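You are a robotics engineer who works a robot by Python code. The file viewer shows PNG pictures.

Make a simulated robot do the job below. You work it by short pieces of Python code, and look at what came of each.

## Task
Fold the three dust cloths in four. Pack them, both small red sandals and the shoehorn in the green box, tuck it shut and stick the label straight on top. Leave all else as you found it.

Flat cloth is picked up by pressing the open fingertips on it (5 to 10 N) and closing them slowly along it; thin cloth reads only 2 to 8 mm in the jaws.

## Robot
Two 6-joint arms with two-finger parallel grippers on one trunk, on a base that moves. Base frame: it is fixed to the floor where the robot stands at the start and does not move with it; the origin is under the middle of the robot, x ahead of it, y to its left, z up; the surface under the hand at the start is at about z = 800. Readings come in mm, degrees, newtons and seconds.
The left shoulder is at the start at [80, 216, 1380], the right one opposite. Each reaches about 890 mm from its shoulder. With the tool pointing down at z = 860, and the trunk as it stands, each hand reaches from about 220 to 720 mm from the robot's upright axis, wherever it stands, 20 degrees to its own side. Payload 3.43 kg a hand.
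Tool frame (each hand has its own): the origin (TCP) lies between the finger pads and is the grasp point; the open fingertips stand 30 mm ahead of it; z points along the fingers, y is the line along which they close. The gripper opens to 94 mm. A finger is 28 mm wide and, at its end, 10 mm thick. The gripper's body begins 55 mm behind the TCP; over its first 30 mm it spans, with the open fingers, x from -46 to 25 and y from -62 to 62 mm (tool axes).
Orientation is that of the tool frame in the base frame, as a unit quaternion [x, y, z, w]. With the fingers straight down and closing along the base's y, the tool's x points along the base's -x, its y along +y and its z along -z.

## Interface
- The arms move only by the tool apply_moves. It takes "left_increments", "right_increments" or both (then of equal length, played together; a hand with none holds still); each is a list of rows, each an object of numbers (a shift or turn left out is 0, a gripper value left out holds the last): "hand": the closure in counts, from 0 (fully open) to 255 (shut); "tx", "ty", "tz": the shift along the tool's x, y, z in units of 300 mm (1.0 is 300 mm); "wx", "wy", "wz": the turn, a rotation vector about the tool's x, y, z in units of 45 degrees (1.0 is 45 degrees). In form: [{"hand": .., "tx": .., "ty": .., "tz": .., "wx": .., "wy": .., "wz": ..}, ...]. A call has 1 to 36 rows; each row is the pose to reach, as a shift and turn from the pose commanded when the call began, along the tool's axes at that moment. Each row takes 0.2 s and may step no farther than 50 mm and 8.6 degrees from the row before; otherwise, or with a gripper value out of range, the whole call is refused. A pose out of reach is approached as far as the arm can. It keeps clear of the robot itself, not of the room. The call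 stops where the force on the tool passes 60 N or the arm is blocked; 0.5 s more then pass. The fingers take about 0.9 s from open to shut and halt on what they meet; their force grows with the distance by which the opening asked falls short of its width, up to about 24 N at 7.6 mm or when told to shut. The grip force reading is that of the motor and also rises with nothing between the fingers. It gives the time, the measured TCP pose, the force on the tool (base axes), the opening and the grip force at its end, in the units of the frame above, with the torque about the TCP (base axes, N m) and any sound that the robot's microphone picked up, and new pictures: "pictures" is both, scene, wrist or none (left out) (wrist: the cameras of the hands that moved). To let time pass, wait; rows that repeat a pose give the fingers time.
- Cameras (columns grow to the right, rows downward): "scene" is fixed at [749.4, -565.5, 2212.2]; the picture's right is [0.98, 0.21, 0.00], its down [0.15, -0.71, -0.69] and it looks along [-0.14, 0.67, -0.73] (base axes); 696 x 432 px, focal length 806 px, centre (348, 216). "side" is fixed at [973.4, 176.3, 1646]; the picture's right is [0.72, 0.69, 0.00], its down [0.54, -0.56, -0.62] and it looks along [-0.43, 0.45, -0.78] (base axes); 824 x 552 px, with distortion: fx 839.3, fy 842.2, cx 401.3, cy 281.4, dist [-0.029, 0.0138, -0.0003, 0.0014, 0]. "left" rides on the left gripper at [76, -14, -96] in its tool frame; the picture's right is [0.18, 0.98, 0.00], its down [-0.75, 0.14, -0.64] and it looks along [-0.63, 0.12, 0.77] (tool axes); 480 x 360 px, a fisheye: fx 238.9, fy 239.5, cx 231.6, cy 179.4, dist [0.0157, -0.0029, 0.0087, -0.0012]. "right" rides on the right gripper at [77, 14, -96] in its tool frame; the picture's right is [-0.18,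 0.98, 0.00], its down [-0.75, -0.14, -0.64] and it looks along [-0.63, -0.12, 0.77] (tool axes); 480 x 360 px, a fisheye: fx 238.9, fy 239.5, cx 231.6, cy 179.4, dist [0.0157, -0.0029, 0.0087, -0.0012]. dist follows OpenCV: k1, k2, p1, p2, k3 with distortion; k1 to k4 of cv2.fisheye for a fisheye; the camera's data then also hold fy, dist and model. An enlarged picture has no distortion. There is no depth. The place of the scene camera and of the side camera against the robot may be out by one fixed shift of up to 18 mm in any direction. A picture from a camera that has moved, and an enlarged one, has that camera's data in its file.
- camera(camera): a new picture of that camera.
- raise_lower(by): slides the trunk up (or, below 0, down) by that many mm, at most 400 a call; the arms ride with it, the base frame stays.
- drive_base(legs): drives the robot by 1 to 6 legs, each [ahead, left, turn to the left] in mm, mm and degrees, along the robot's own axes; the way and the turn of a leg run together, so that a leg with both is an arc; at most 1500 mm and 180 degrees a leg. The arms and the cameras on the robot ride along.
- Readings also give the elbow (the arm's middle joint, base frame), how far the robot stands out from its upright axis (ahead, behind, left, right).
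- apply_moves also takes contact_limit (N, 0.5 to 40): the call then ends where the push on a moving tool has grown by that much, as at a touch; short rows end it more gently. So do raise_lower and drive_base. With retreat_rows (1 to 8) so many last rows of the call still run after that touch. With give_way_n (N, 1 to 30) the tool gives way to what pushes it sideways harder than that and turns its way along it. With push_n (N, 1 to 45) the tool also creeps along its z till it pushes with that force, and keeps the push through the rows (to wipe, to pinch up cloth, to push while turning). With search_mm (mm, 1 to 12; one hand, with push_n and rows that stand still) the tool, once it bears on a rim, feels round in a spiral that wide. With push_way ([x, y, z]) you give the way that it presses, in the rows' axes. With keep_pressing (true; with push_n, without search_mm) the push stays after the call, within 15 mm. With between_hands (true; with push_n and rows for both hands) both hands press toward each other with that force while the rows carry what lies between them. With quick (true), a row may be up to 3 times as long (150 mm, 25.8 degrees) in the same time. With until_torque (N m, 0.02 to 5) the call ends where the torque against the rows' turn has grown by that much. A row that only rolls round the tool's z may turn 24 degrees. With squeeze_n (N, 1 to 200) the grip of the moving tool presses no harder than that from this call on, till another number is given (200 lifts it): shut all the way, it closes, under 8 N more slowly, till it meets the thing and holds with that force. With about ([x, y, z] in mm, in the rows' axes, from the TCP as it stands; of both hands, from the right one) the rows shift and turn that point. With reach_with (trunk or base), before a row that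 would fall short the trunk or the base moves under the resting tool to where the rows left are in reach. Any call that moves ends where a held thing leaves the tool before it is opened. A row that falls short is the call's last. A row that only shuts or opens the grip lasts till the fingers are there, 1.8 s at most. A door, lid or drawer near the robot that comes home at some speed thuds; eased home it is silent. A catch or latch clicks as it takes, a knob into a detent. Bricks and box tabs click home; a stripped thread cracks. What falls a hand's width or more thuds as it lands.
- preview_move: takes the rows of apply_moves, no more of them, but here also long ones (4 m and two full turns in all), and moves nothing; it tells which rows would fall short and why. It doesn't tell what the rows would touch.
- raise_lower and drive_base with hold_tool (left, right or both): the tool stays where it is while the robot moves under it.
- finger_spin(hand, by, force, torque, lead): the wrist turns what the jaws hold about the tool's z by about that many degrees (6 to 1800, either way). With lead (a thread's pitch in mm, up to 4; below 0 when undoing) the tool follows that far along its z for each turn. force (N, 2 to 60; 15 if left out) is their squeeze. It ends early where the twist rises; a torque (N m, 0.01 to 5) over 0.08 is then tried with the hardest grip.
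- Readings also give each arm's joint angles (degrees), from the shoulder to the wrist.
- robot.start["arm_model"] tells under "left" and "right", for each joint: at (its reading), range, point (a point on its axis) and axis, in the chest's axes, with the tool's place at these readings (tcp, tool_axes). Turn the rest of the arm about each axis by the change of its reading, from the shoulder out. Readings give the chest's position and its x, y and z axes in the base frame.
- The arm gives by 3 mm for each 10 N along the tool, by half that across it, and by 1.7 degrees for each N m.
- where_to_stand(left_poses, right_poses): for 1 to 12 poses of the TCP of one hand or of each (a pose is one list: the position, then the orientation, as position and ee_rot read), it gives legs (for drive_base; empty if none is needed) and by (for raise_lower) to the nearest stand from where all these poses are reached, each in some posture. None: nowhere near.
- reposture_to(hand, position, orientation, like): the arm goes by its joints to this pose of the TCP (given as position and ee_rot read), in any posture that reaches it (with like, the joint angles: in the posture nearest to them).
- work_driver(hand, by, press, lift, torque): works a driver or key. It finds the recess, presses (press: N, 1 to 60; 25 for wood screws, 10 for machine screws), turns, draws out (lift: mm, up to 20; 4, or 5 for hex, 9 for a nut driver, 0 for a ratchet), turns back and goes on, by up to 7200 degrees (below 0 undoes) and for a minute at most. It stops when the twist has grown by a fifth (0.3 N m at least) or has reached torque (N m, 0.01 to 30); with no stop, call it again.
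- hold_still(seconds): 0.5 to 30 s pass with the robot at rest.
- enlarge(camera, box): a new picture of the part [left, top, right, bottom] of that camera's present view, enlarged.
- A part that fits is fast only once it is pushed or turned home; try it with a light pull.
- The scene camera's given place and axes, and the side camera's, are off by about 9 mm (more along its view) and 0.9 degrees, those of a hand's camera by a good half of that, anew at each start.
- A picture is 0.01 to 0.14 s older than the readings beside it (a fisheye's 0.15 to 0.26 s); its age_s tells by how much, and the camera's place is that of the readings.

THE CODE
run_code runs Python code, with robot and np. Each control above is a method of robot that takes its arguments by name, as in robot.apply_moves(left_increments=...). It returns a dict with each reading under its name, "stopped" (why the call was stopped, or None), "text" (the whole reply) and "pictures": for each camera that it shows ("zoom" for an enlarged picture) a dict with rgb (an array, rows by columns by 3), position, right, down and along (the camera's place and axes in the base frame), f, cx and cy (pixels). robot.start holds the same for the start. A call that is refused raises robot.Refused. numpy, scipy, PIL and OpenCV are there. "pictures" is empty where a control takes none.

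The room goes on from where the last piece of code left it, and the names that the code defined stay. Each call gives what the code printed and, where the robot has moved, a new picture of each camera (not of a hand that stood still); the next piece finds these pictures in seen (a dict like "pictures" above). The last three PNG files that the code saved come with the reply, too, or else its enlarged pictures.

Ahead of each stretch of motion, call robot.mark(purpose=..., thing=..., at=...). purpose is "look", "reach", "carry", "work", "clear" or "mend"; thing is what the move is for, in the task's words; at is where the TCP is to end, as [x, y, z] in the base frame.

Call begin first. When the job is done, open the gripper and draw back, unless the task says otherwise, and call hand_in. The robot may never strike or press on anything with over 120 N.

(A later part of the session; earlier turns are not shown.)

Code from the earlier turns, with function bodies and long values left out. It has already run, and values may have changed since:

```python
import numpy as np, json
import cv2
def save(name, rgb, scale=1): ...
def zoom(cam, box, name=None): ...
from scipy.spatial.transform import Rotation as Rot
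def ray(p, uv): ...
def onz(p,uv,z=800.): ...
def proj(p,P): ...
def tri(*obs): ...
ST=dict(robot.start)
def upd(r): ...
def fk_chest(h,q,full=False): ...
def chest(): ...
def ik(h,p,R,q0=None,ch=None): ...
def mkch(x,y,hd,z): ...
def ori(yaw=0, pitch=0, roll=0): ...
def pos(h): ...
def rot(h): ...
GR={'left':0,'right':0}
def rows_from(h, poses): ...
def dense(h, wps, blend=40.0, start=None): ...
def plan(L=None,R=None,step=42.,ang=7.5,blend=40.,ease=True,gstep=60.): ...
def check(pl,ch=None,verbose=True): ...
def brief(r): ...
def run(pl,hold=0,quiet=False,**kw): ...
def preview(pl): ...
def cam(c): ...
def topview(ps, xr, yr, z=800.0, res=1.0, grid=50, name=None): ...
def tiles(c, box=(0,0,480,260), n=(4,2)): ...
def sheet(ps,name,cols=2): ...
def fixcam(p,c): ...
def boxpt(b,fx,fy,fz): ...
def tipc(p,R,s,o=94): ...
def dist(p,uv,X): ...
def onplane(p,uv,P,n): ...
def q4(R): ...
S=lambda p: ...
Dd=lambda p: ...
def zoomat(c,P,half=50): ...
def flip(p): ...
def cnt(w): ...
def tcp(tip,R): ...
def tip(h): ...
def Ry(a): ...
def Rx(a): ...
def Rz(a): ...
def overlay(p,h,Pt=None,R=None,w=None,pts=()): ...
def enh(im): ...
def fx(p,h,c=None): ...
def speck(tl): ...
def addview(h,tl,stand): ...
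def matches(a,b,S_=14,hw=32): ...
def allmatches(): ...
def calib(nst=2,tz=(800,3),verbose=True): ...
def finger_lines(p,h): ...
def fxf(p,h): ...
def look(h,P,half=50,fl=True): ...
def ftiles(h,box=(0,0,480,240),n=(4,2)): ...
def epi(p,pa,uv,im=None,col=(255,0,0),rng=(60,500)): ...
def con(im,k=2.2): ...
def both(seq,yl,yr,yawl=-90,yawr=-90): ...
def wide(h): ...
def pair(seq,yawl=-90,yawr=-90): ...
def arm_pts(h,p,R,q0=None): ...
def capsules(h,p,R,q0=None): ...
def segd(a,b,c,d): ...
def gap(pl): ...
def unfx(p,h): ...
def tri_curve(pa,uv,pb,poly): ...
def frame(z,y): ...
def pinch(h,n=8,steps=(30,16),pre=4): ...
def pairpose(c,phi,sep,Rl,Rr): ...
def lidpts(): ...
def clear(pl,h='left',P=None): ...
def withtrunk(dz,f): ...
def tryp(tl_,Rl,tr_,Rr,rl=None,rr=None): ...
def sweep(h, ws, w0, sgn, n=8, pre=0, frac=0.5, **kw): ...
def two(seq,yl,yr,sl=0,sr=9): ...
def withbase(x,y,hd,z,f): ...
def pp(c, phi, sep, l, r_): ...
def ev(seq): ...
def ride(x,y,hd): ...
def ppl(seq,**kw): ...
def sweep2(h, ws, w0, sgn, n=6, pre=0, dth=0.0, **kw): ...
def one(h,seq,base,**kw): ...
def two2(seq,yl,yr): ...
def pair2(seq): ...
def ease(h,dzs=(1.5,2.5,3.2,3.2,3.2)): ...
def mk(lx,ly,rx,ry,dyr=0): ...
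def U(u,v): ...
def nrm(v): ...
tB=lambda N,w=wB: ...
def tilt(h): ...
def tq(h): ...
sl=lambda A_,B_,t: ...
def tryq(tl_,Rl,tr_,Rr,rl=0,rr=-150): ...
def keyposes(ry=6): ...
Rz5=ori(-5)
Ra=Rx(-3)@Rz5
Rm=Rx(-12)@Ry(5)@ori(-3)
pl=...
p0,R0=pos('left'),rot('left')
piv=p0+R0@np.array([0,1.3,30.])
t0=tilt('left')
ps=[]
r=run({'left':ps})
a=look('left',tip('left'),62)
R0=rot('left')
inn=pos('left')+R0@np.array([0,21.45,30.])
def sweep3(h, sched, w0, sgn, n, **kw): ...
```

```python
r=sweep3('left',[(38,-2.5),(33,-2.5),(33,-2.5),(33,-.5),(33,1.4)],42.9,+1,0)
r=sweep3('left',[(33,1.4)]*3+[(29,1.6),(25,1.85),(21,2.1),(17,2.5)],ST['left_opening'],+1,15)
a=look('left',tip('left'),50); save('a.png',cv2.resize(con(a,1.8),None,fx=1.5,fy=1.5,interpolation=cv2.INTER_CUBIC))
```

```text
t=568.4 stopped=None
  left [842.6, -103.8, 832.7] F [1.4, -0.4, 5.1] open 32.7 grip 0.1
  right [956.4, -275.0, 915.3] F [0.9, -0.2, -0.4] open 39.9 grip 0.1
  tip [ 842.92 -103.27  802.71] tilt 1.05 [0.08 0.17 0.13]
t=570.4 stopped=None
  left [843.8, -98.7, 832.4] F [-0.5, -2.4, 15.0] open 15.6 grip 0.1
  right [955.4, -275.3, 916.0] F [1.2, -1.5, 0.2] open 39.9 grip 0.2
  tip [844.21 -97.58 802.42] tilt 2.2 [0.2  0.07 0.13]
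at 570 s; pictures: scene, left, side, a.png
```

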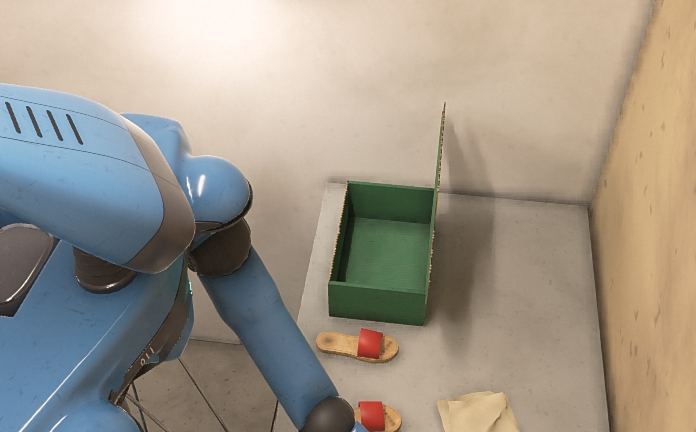

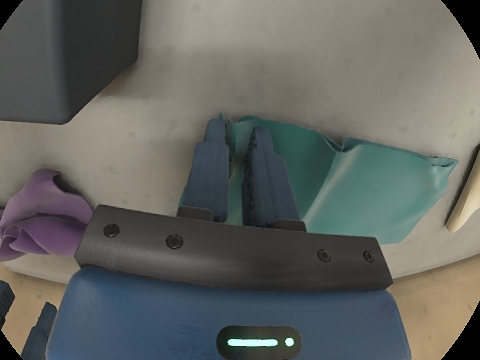

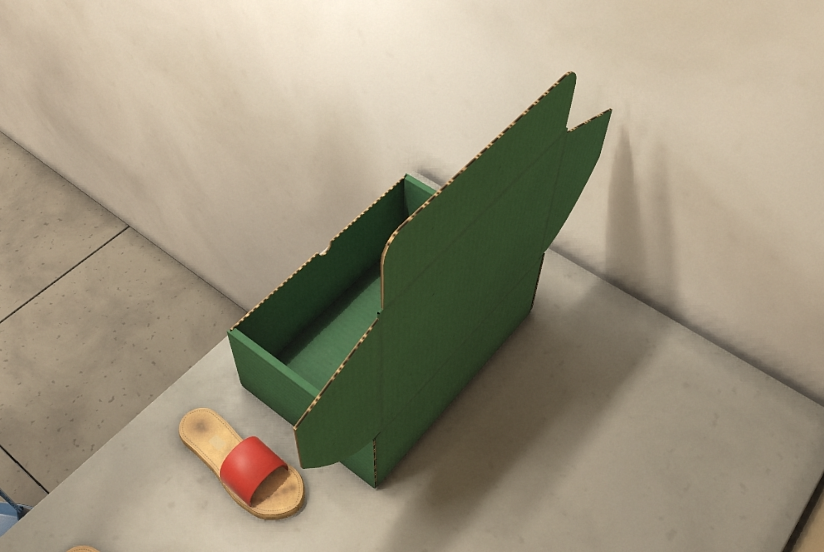

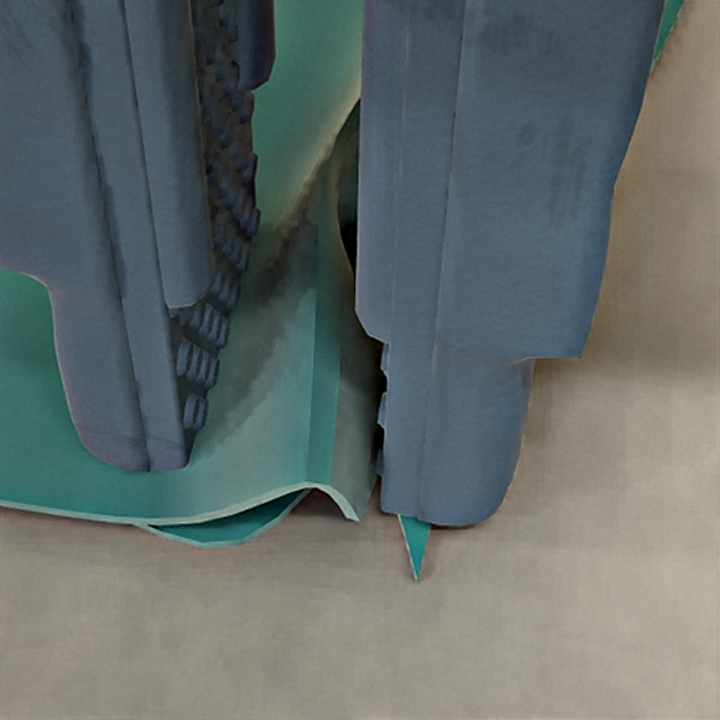

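```python
r=sweep3('left',[(11.5,3.0),(7.6,3.8),(3.7,4.3),(3.7,4.3),(3.7,4.3)],ST['left_opening'],+1,15)
r=upd(robot.apply_moves(left_increments=[dict(tx=0.,hand=255)],push_n=13)); GR['left']=255; brief(r)
a=look('left',tip('left'),40); save('a.png',cv2.resize(con(a,1.8),None,fx=1.3,fy=1.3,interpolation=cv2.INTER_CUBIC))
```

```text
t=572.0 stopped=None
  left [844.4, -94.5, 832.5] F [0.9, -2.5, 14.6] open 3.9 grip 0.7
  right [955.6, -275.1, 916.0] F [0.3, -1.4, 0.1] open 39.9 grip 0.0
  tip [844.92 -92.18 802.59] tilt 4.5 [0.13 0.18 0.13]
t=572.8 stopped=None
  left [844.3, -94.3, 832.5] F [0.9, -0.5, 12.0] open 2.7 grip 24.2
  right [955.9, -275.1, 915.7] F [0.4, -1.5, 0.1] open 39.9 grip 0.0
at 573 s; pictures: scene, left, side, a.png
```

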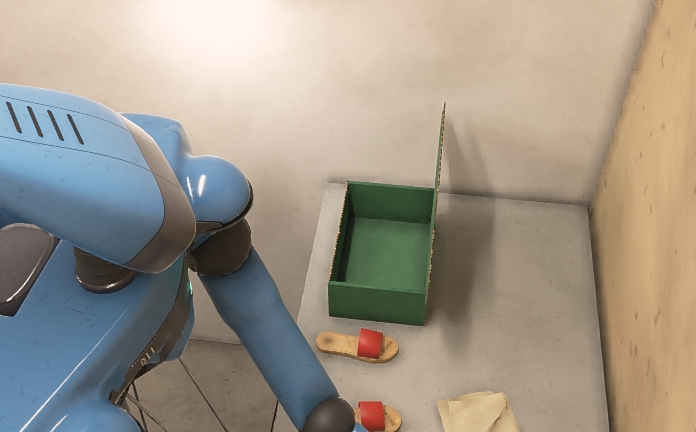

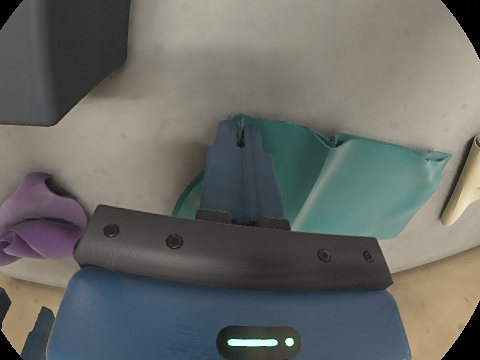

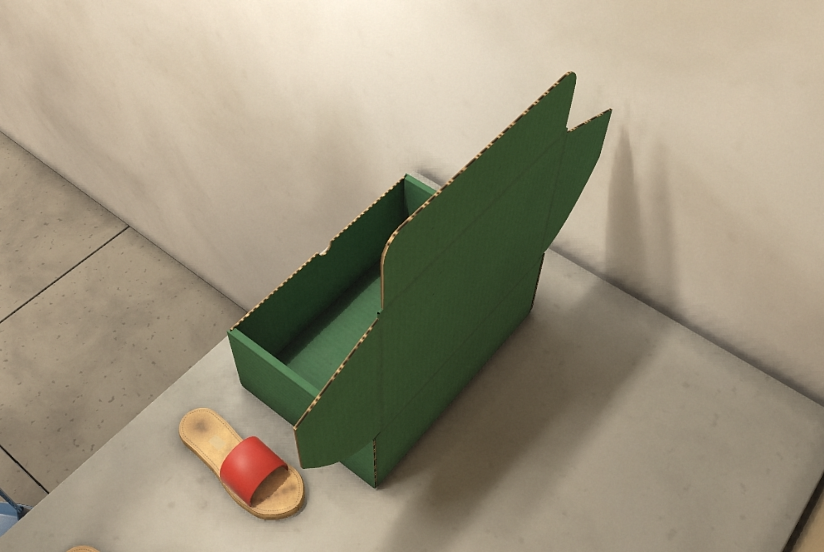

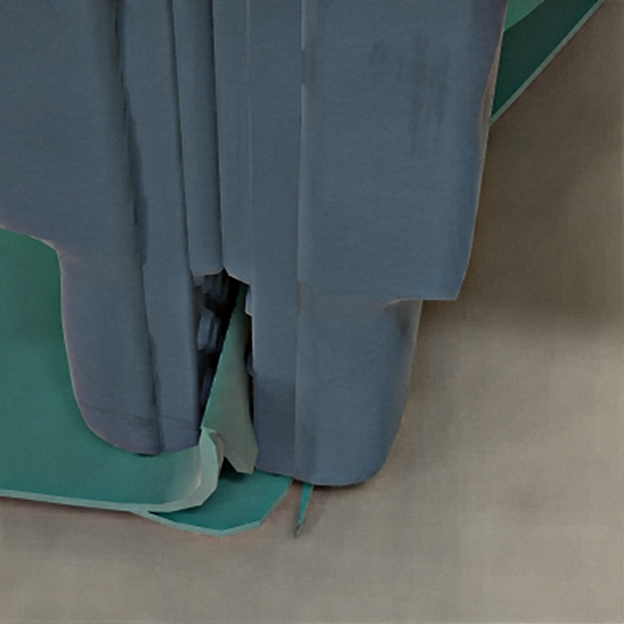

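```python
robot.mark(purpose='work',thing='teal dust cloth (lift the end, make room for the right hand)',at=[839,-96,843])
RL3=Rx(-24)@Ry(12)@ori(-3); Rm=Rx(-4)@Ry(3)@ori(-4)
pl=plan(L=[(tcp((845,-97,818),Rm),Rm,255),(tcp((845,-108,824),RL3),RL3,255)],step=15,blend=5)
r=run(pl); print(tip('left'))
a=look('left',tip('left'),60); c=flip(fx(zoom('right',[20,130,180,290]),'right'))
sheet([con(a,1.8),con(c,1.8)],'a.png')
```

```text
t=574.5 stopped=None
  left [838.0, -94.3, 845.2] F [1.1, 0.0, 0.4] open 2.7 grip 24.1
  right [956.6, -275.1, 915.3] F [0.4, -1.7, 1.1] open 39.9 grip 0.1
[ 844.17 -106.17  818.35]
at 575 s; pictures: scene, left, side, a.png
```

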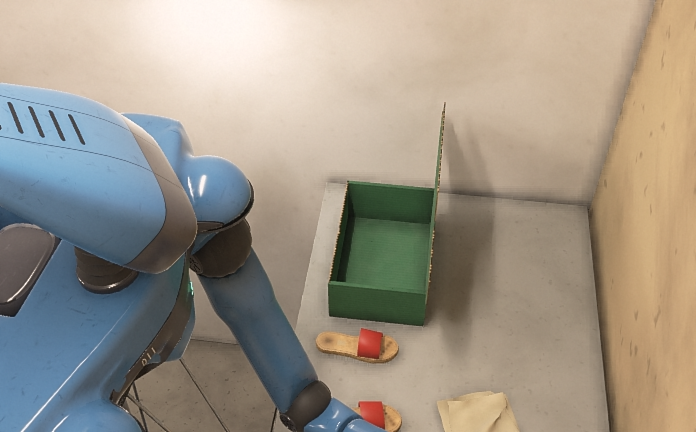

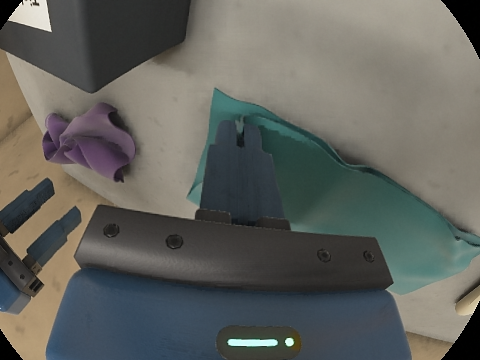

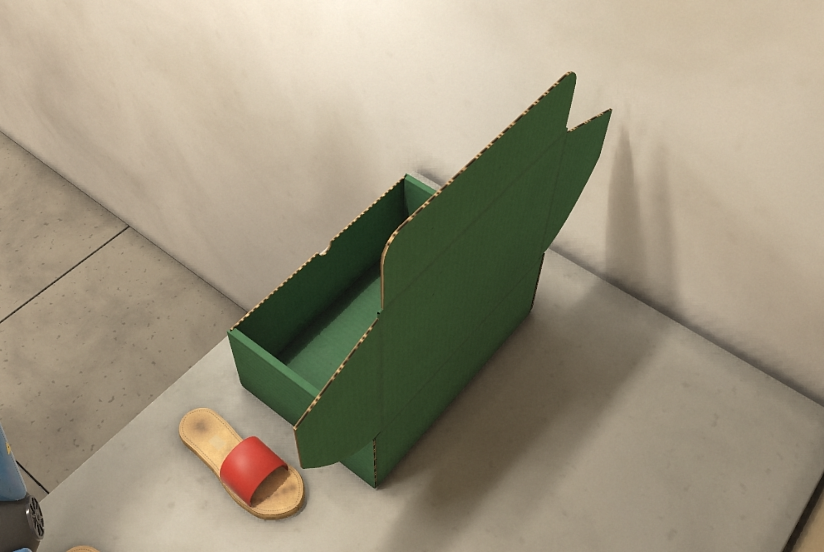

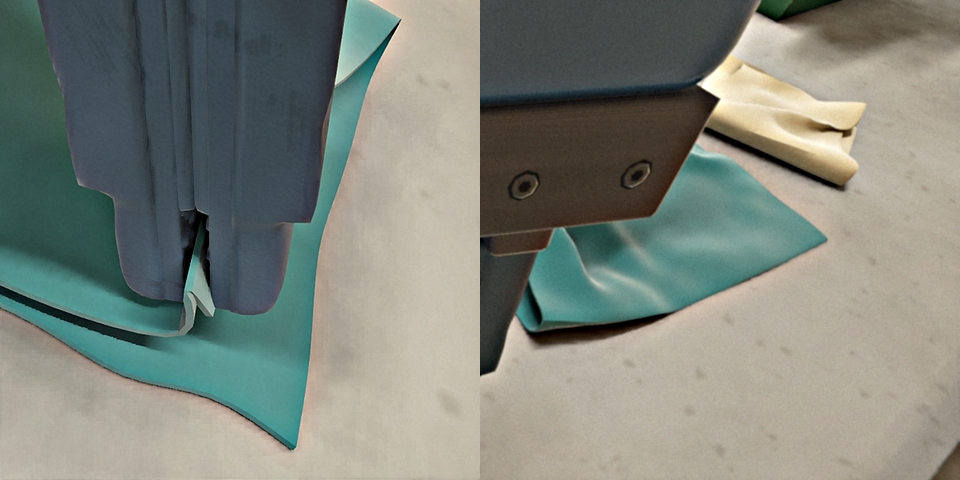

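```python
print(onz(a,(293,448),801.2),onz(a,(318,270),801.2),onz(a,(365,100),801.2))
robot.mark(purpose='mend',thing='teal dust cloth (flatten the lower layer, lay the top corner back)',at=[843,-118,850])
Ra=Rx(11)@ori(-3); Rm=Rx(-8)@Ry(5)@ori(-3)
pl=plan(L=[(tcp((844,-99,818),Rm),Rm,255),(tcp((843,-95,811),Ra),Ra,255),(tcp((843,-95,806),Ra),Ra,255)],step=12,blend=3)
r=run(pl,quiet=True)
p0,R0=pos('left'),rot('left'); d=np.array([.15,-1,0])
ps=[(p0,R0,None)]*3+[(p0+d*s,R0,None) for s in (4,9,14,18,19)]
r=upd(robot.apply_moves(left_increments=rows_from('left',ps),push_n=6)); brief(r); print(tip('left'))
Rb=Rx(3)@ori(-2); 
ps=[(tcp((845,-112,815),Ra),Ra,255),(tcp((844,-106,826),Rx(6)@ori(-2)),Rx(6)@ori(-2),255)]
for w,z in [(14,826),(28,827),(42,830),(42,836),(42,838)]: ps.append((tcp((844,-105-w/2,z),Rb),Rb,cnt(w)))
r=run({'left':ps})
a=look('left',(845,-130,801),65); save('a.png',cv2.resize(con(a,1.8),None,fx=1.6,fy=1.6,interpolation=cv2.INTER_CUBIC))
```

```text
[ 822.88 -130.29  801.2 ] [ 862.97 -132.67  801.2 ] [ 926.37 -142.93  801.2 ]
t=578.3 stopped=None
  left [846.6, -118.5, 833.6] F [0.6, 3.2, 8.4] open 2.7 grip 23.9
  right [956.1, -274.8, 915.3] F [1.1, -2.0, 0.8] open 39.9 grip 0.1
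[ 846.57 -112.82  804.14]
t=580.1 stopped=None
  left [843.1, -128.5, 864.9] F [1.2, 0.4, -0.8] open 42.3 grip 0.1
  right [956.6, -275.1, 915.1] F [-0.1, -0.4, 0.5] open 39.9 grip 0.1
at 580 s; pictures: scene, left, side, a.png
```

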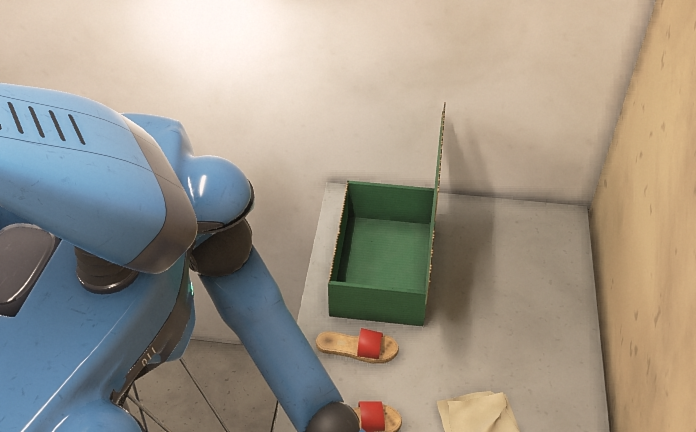

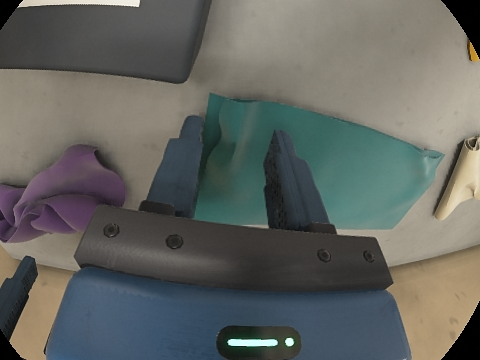

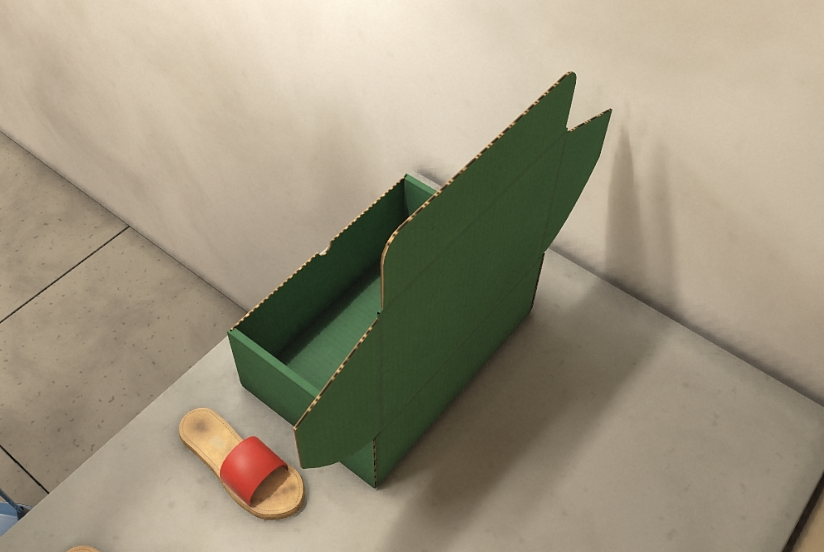

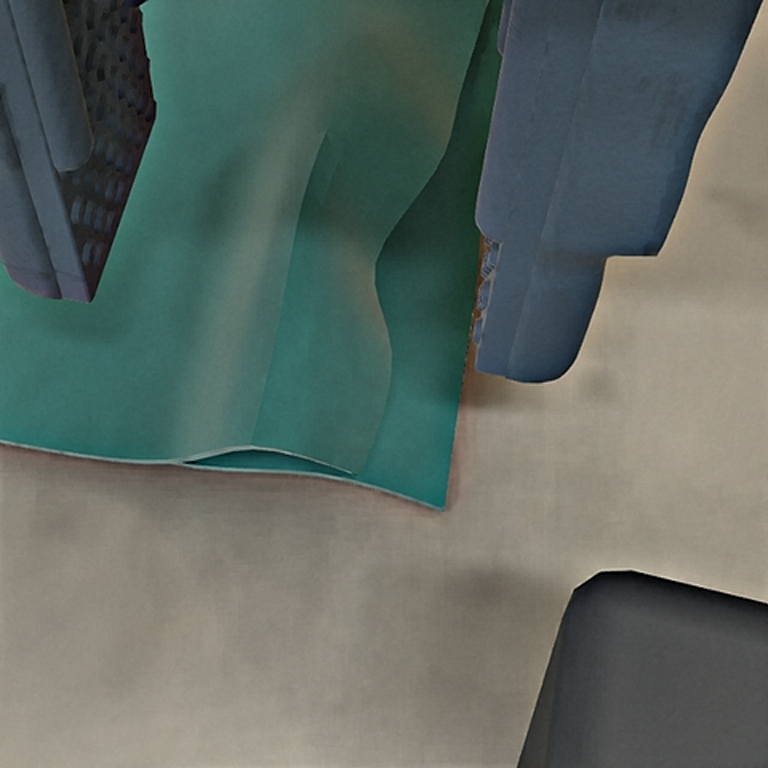

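```python
for p,z in [((445,510),801.3),((460,400),801.3),((475,270),801.3),((355,473),803),((392,350),804),((377,270),806),((250,447),808),((180,462),802.5),((0,442),802.5)]:
    print(p,onz(a,(p[0]/1.6,p[1]/1.6),z).round(1))
```

```text
(445, 510) [ 825.7 -144.6  801.3]
(460, 400) [ 840.9 -145.2  801.3]
(475, 270) [ 861.3 -145.8  801.3]
(355, 473) [ 828.3 -132.6  803. ]
(392, 350) [ 845.7 -135.4  804. ]
(377, 270) [ 856.8 -131.9  806. ]
(250, 447) [ 827.9 -119.2  808. ]
(180, 462) [ 826.9 -109.4  802.5]
(0, 442) [826.3 -84.6 802.5]
at 580 s; pictures: none, as the robot has not moved
```

```python
robot.mark(purpose='reach',thing='teal dust cloth (both layers at the near right corner)',at=[841,-103,832])
Ra=Rx(1.3)@ori(-1.5)
pl=plan(L=[(tcp((841,-122,814),Ra),Ra,GR['left']),(tcp((841,-122,805.5),Ra),Ra,GR['left'])],step=12,blend=2)
r=run(pl,hold=1,quiet=True); print(tip('left'),tilt('left'),ST['left_opening'])
r=sweep3('left',[(42,1.3)]*4+[(38,1.4),(34,1.5),(30,1.65),(26,1.85),(22,2.1)],42.3,+1,12)
a=look('left',tip('left'),50); save('a.png',cv2.resize(con(a,1.8),None,fx=1.5,fy=1.5,interpolation=cv2.INTER_CUBIC))
```

```text
[ 841.15 -121.9   804.81] 1.1437497942767352 42.3
t=583.6 stopped=None
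  left [841.7, -114.9, 832.4] F [-0.1, -3.2, 10.8] open 21.6 grip 0.4
  right [955.7, -275.3, 915.8] F [0.3, -0.9, 0.8] open 39.9 grip 0.1
  tip [ 841.96 -113.88  802.42] tilt 1.95 [-0.09 -0.05  0.09]
at 584 s; pictures: scene, left, side, a.png
```

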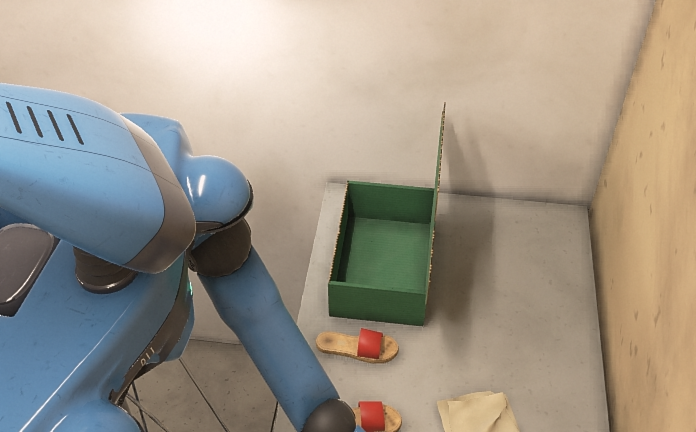

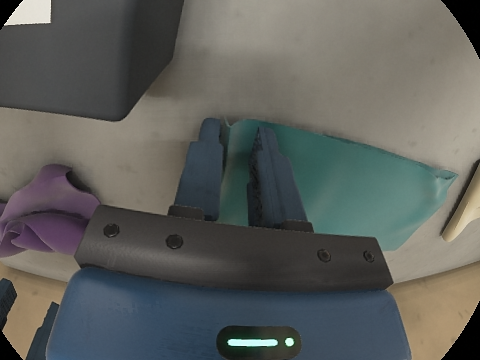

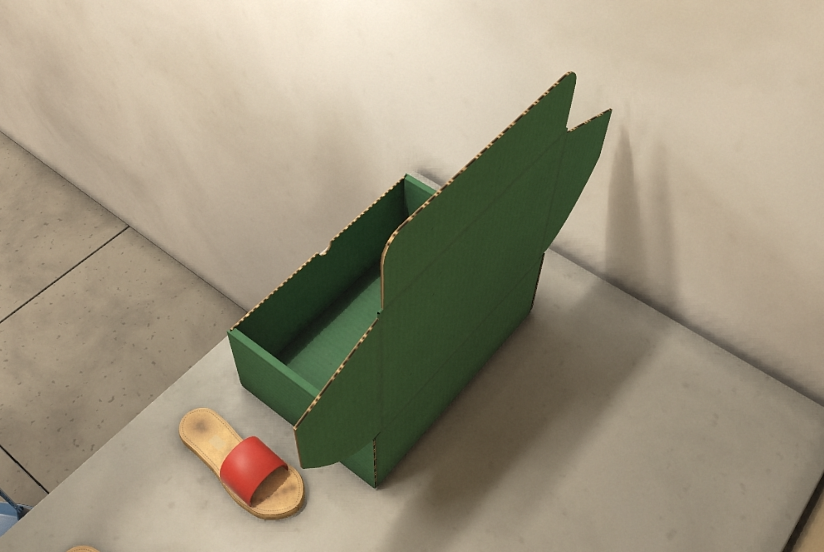

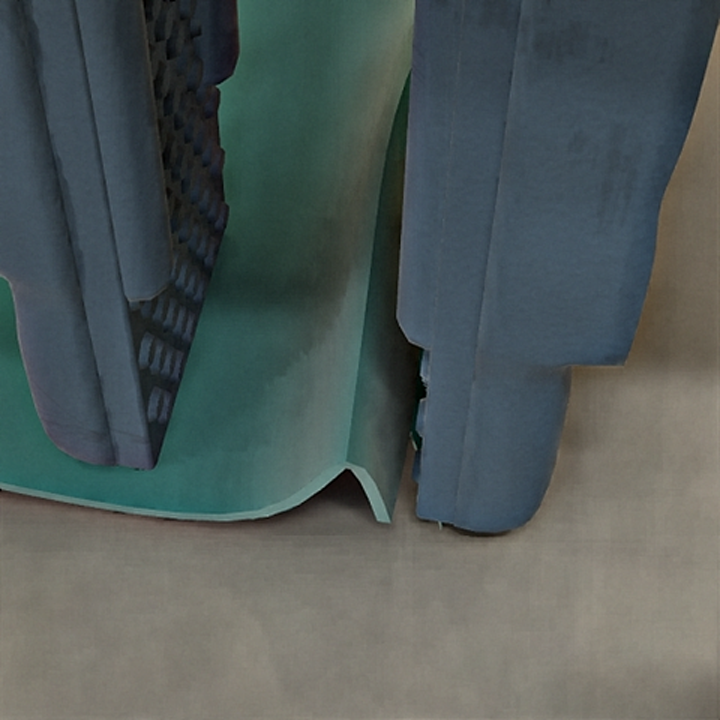

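```python
r=sweep3('left',[(21.6,2.0),(18,2.1),(14.5,2.2),(11,2.4)],ST['left_opening'],+1,15)
a=look('left',tip('left'),36); b=flip(fx(zoom('left',[270,100,370,200]),'left')); sheet([cv2.resize(con(a,1.8),None,fx=1.5,fy=1.5,interpolation=cv2.INTER_CUBIC),con(b,1.8)],'a.png')
```

```text
t=585.0 stopped=None
  left [842.0, -110.1, 832.5] F [1.2, -2.7, 15.1] open 10.5 grip 4.6
  right [955.4, -275.1, 916.0] F [0.2, -2.8, 0.9] open 39.9 grip 0.0
  tip [ 842.14 -108.78  802.53] tilt 2.52 [0.03 0.12 0.12]
at 585 s; pictures: scene, left, side, a.png
```

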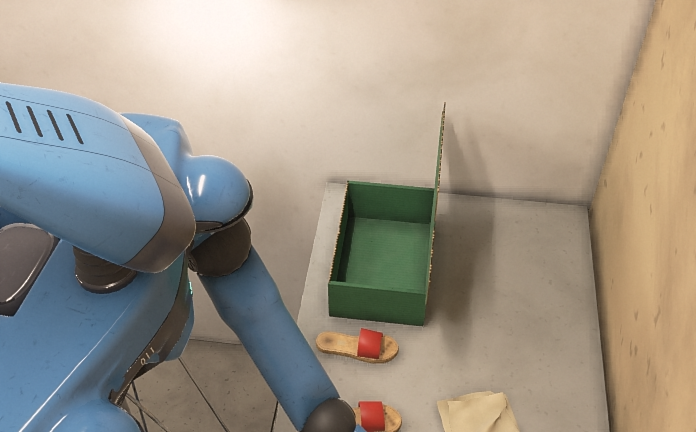

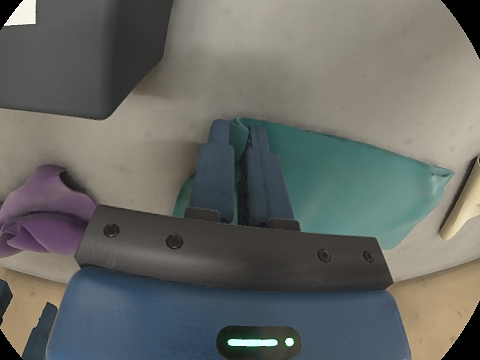

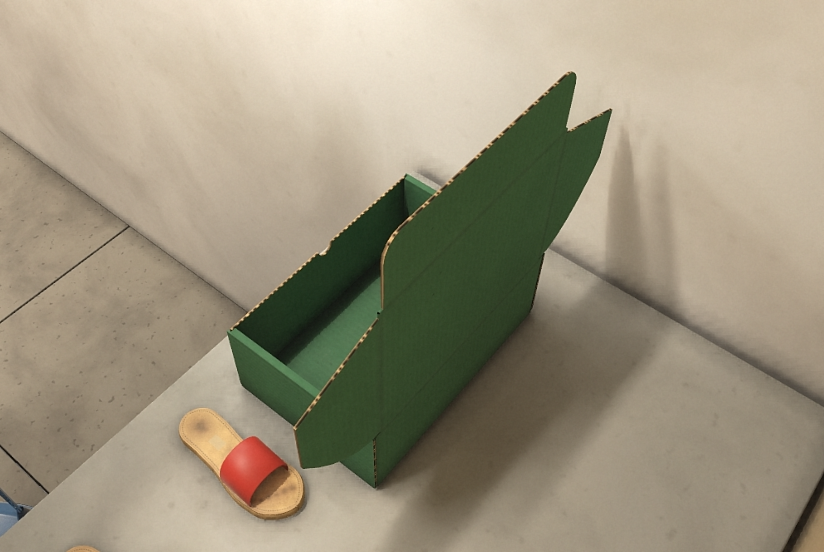

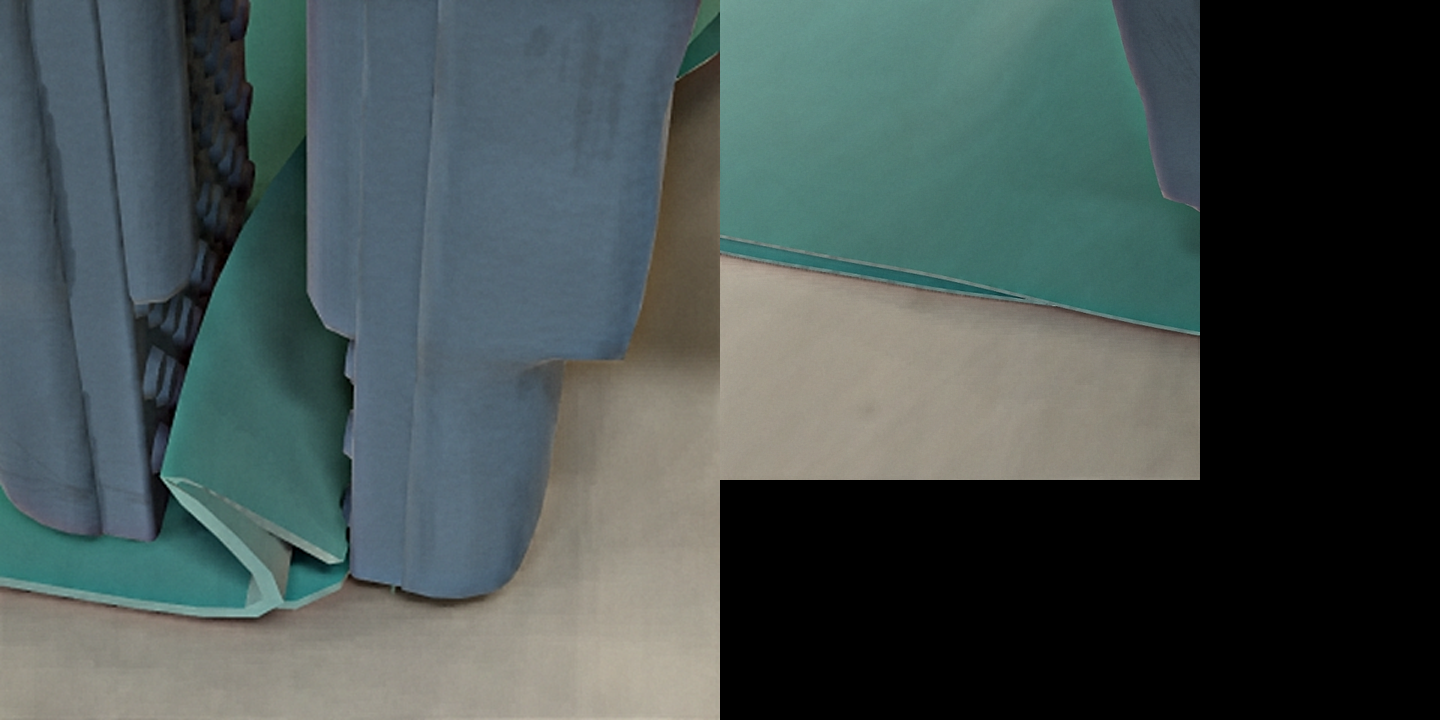

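```python
T_=[fx(zoom('left',b_),'left') for b_ in ([380,130,480,250],[270,100,390,220],[150,150,230,230])]
topview(T_,(810,990),(-170,150),z=801.5,res=.35,grid=10,name='a.png')
c=flip(fx(zoom('right',[110,150,230,270]),'right')); d=flip(fx(zoom('right',[30,140,170,280]),'right')); e=flip(T_[2]); sheet([con(e,1.8),con(c,1.8),con(d,1.8)],'b.png',3)
```

```text
at 585 s; pictures: a.png, b.png
```

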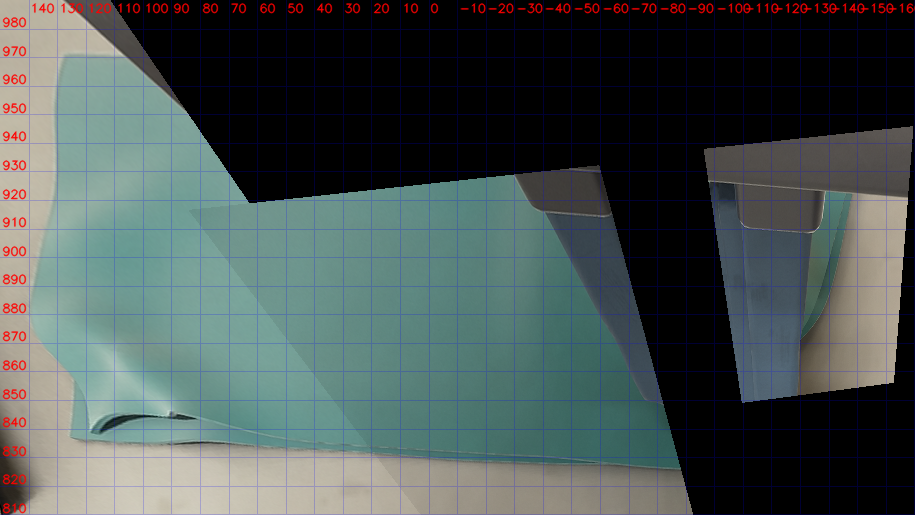

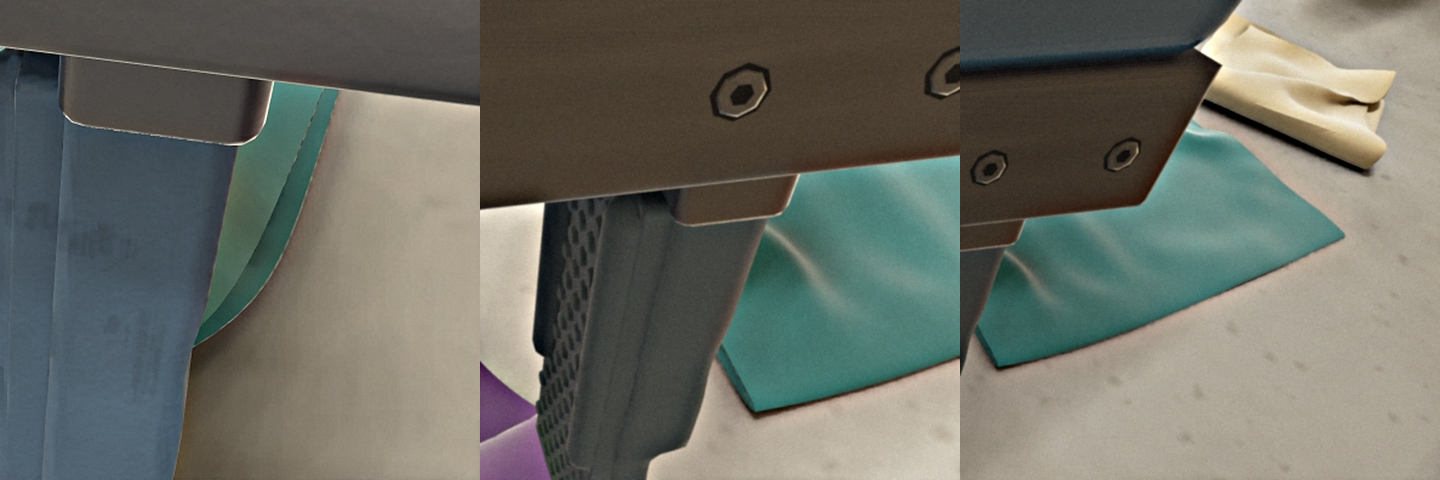

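```python
robot.mark(purpose='mend',thing='teal dust cloth (line both edges up, pinch again)',at=[841,-112,832])
r=sweep3('left',[(16,2.3),(22,2.0),(29,1.7),(36,1.45),(41,1.3),(41,1.3)],ST['left_opening'],+1,0)
a=look('left',tip('left'),58); save('a.png',cv2.resize(con(a,1.8),None,fx=1.6,fy=1.6,interpolation=cv2.INTER_CUBIC))
```

```text
t=586.3 stopped=None
  left [842.2, -121.4, 832.4] F [0.4, 4.5, 15.5] open 39.9 grip 0.1
  right [955.5, -274.3, 916.3] F [0.5, -1.7, 0.4] open 39.9 grip 0.0
  tip [ 842.33 -120.68  802.41] tilt 1.38 [0.14 0.03 0.13]
at 586 s; pictures: scene, left, side, a.png
```

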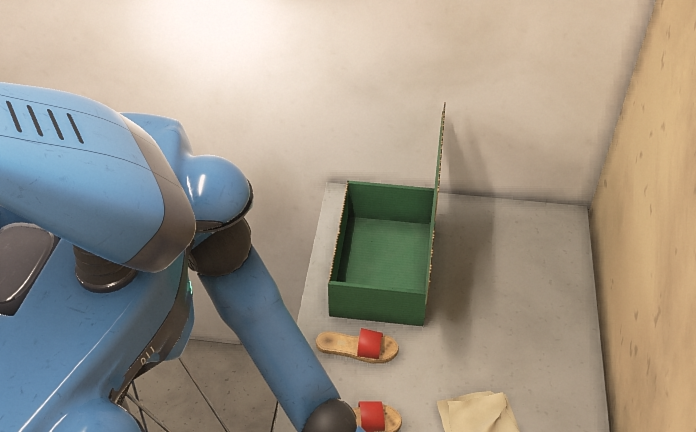

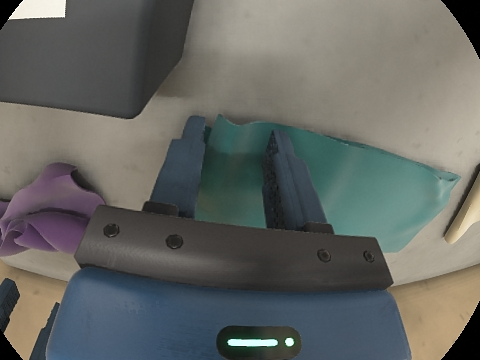

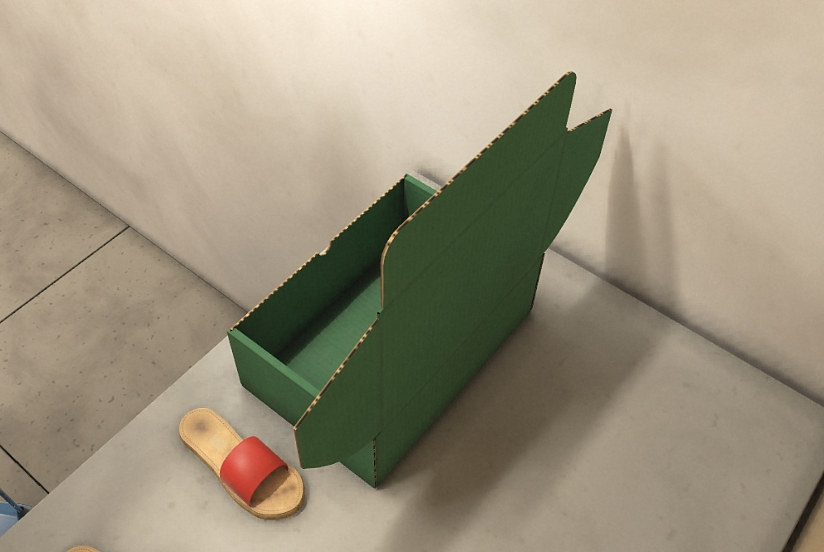

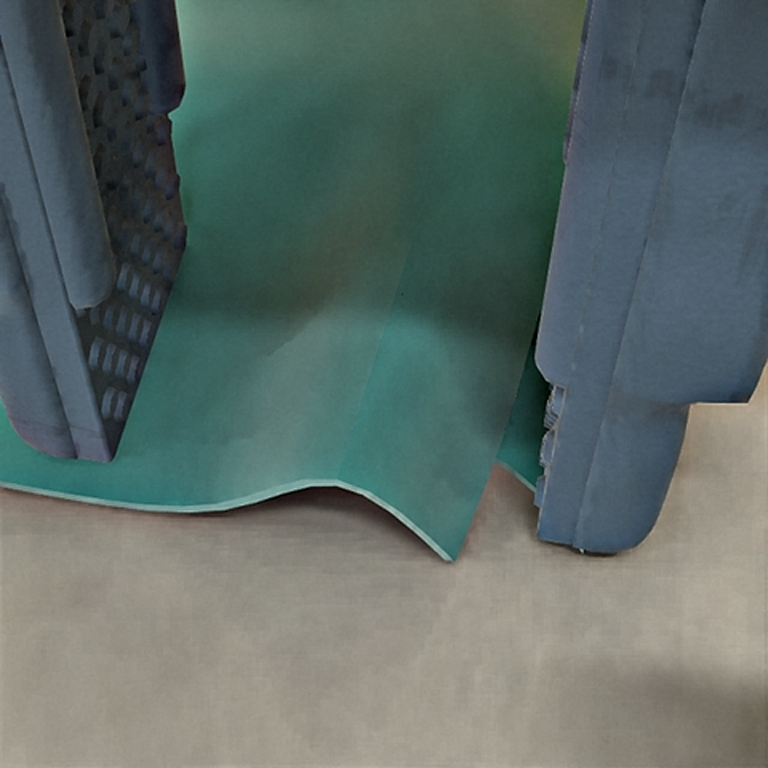

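```python
p0,R0=pos('left'),rot('left')
r=run({'left':[(p0+[0,0,dz],R0,GR['left']) for dz in (5,11,17,19)]}); print(tip('left'))
a=look('left',(842,-128,802),60); save('a.png',cv2.resize(con(a,1.8),None,fx=1.6,fy=1.6,interpolation=cv2.INTER_CUBIC))
```

```text
t=587.6 stopped=None
  left [840.8, -121.6, 843.2] F [0.7, 0.3, -0.5] open 40.5 grip 0.0
  right [956.8, -275.1, 915.3] F [2.1, -1.8, 1.5] open 39.9 grip 0.0
[ 840.69 -120.82  813.21]
at 588 s; pictures: scene, left, side, a.png
```

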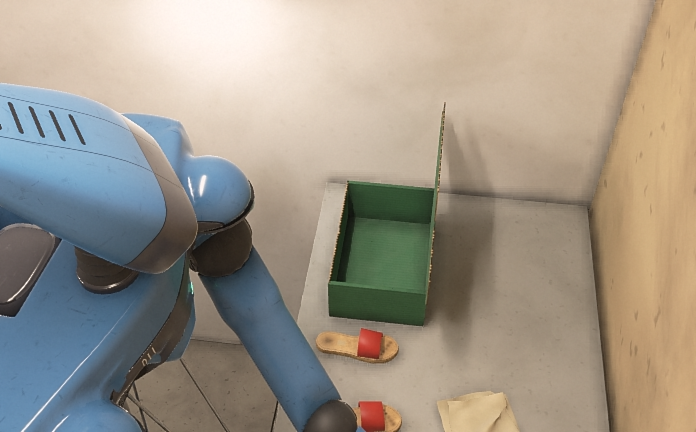

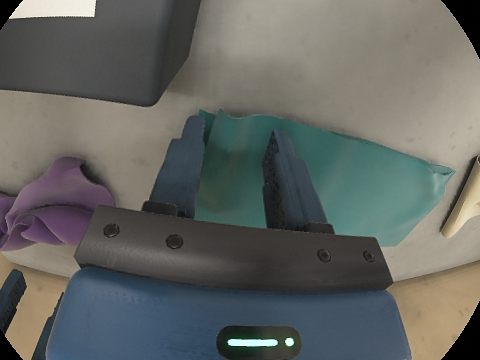

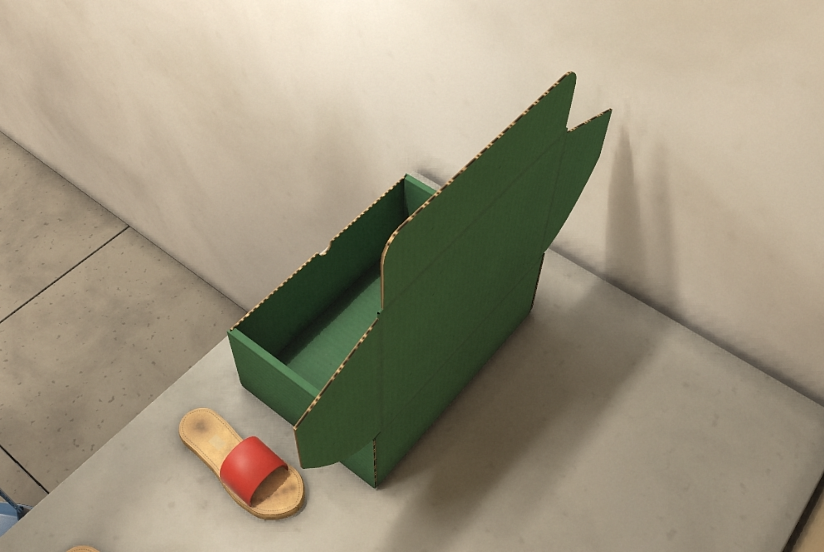

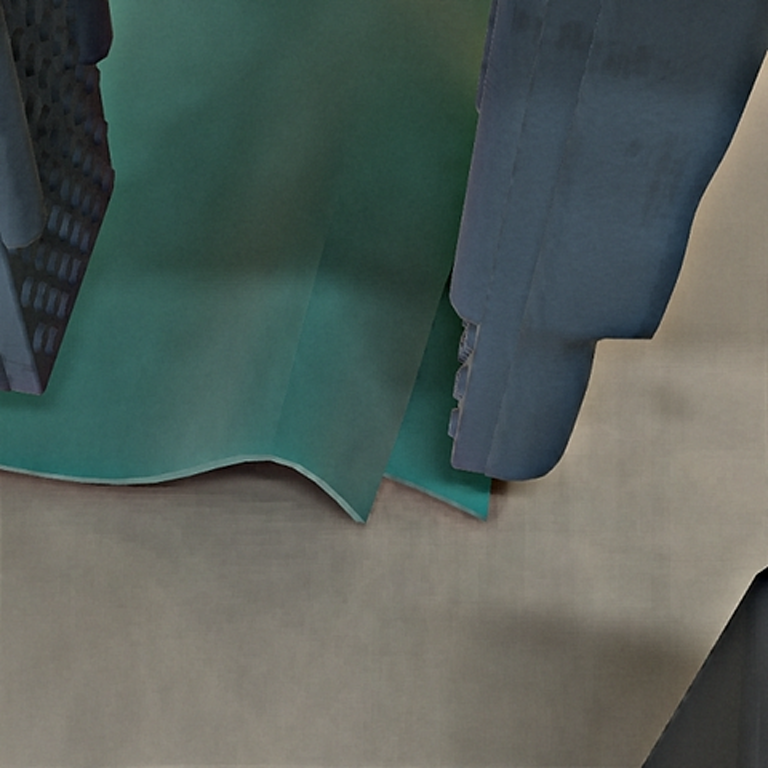

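```python
for p,z in [((486,520),801.3),((490,482),801.3),((385,475),801.5),((365,521),803),((410,400),803.5),((448,275),803.5),((265,458),807),((130,480),802.5),((0,468),802.5)]:
    print(p,onz(a,(p[0]/1.6,p[1]/1.6),z).round(1))
e=flip(fx(zoom('left',[170,170,230,230]),'left')); save('a.png',con(e,1.8))
```

```text
(486, 520) [ 827.2 -144.1  801.3]
(490, 482) [ 831.5 -144.3  801.3]
(385, 475) [ 830.6 -133.1  801.5]
(365, 521) [ 824.5 -131.6  803. ]
(410, 400) [ 838.8 -134.8  803.5]
(448, 275) [ 855.7 -137.6  803.5]
(265, 458) [ 828.  -120.6  807. ]
(130, 480) [ 825.6 -106.2  802.5]
(0, 468) [824.8 -92.  802.5]
at 588 s; pictures: a.png
```

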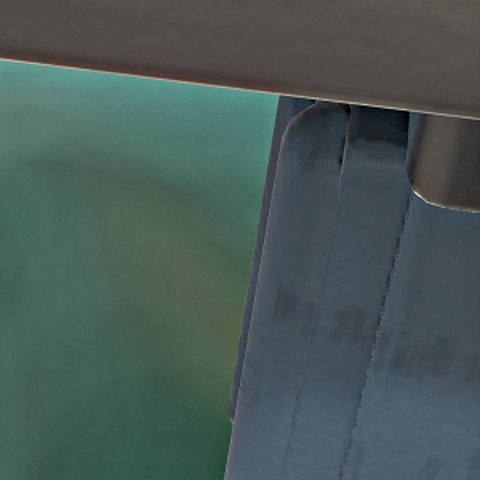

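```python
Ra=Rx(1.5)@ori(-1.5); g36=cnt(36)
r=run({'left':[(tcp((841,-124.5,812),Ra),Ra,g36),(tcp((841,-124.6,808),Ra),Ra,g36),(tcp((841,-124.6,805.5),Ra),Ra,g36),(tcp((841,-124.6,805.5),Ra),Ra,g36)]},quiet=True); print(tip('left'),tilt('left'),ST['left_opening'])
w0=ST['left_opening']
r=sweep3('left',[(36,-1.45)]*4+[(32,-1.55),(28,-1.7),(28,-1.7)],w0,-1,11)
a=look('left',tip('left'),50); save('a.png',cv2.resize(con(a,1.8),None,fx=1.6,fy=1.6,interpolation=cv2.INTER_CUBIC))
```

```text
[ 841.49 -125.12  805.91] 1.485827758091909 36.3
t=590.2 stopped=None
  left [841.8, -129.3, 832.5] F [0.5, 2.5, 9.0] open 26.7 grip 0.8
  right [956.0, -274.6, 915.6] F [2.0, -1.8, 1.6] open 39.9 grip 0.0
  tip [ 841.93 -128.46  802.51] tilt 1.61 [0.01 0.15 0.08]
at 590 s; pictures: scene, left, side, a.png
```

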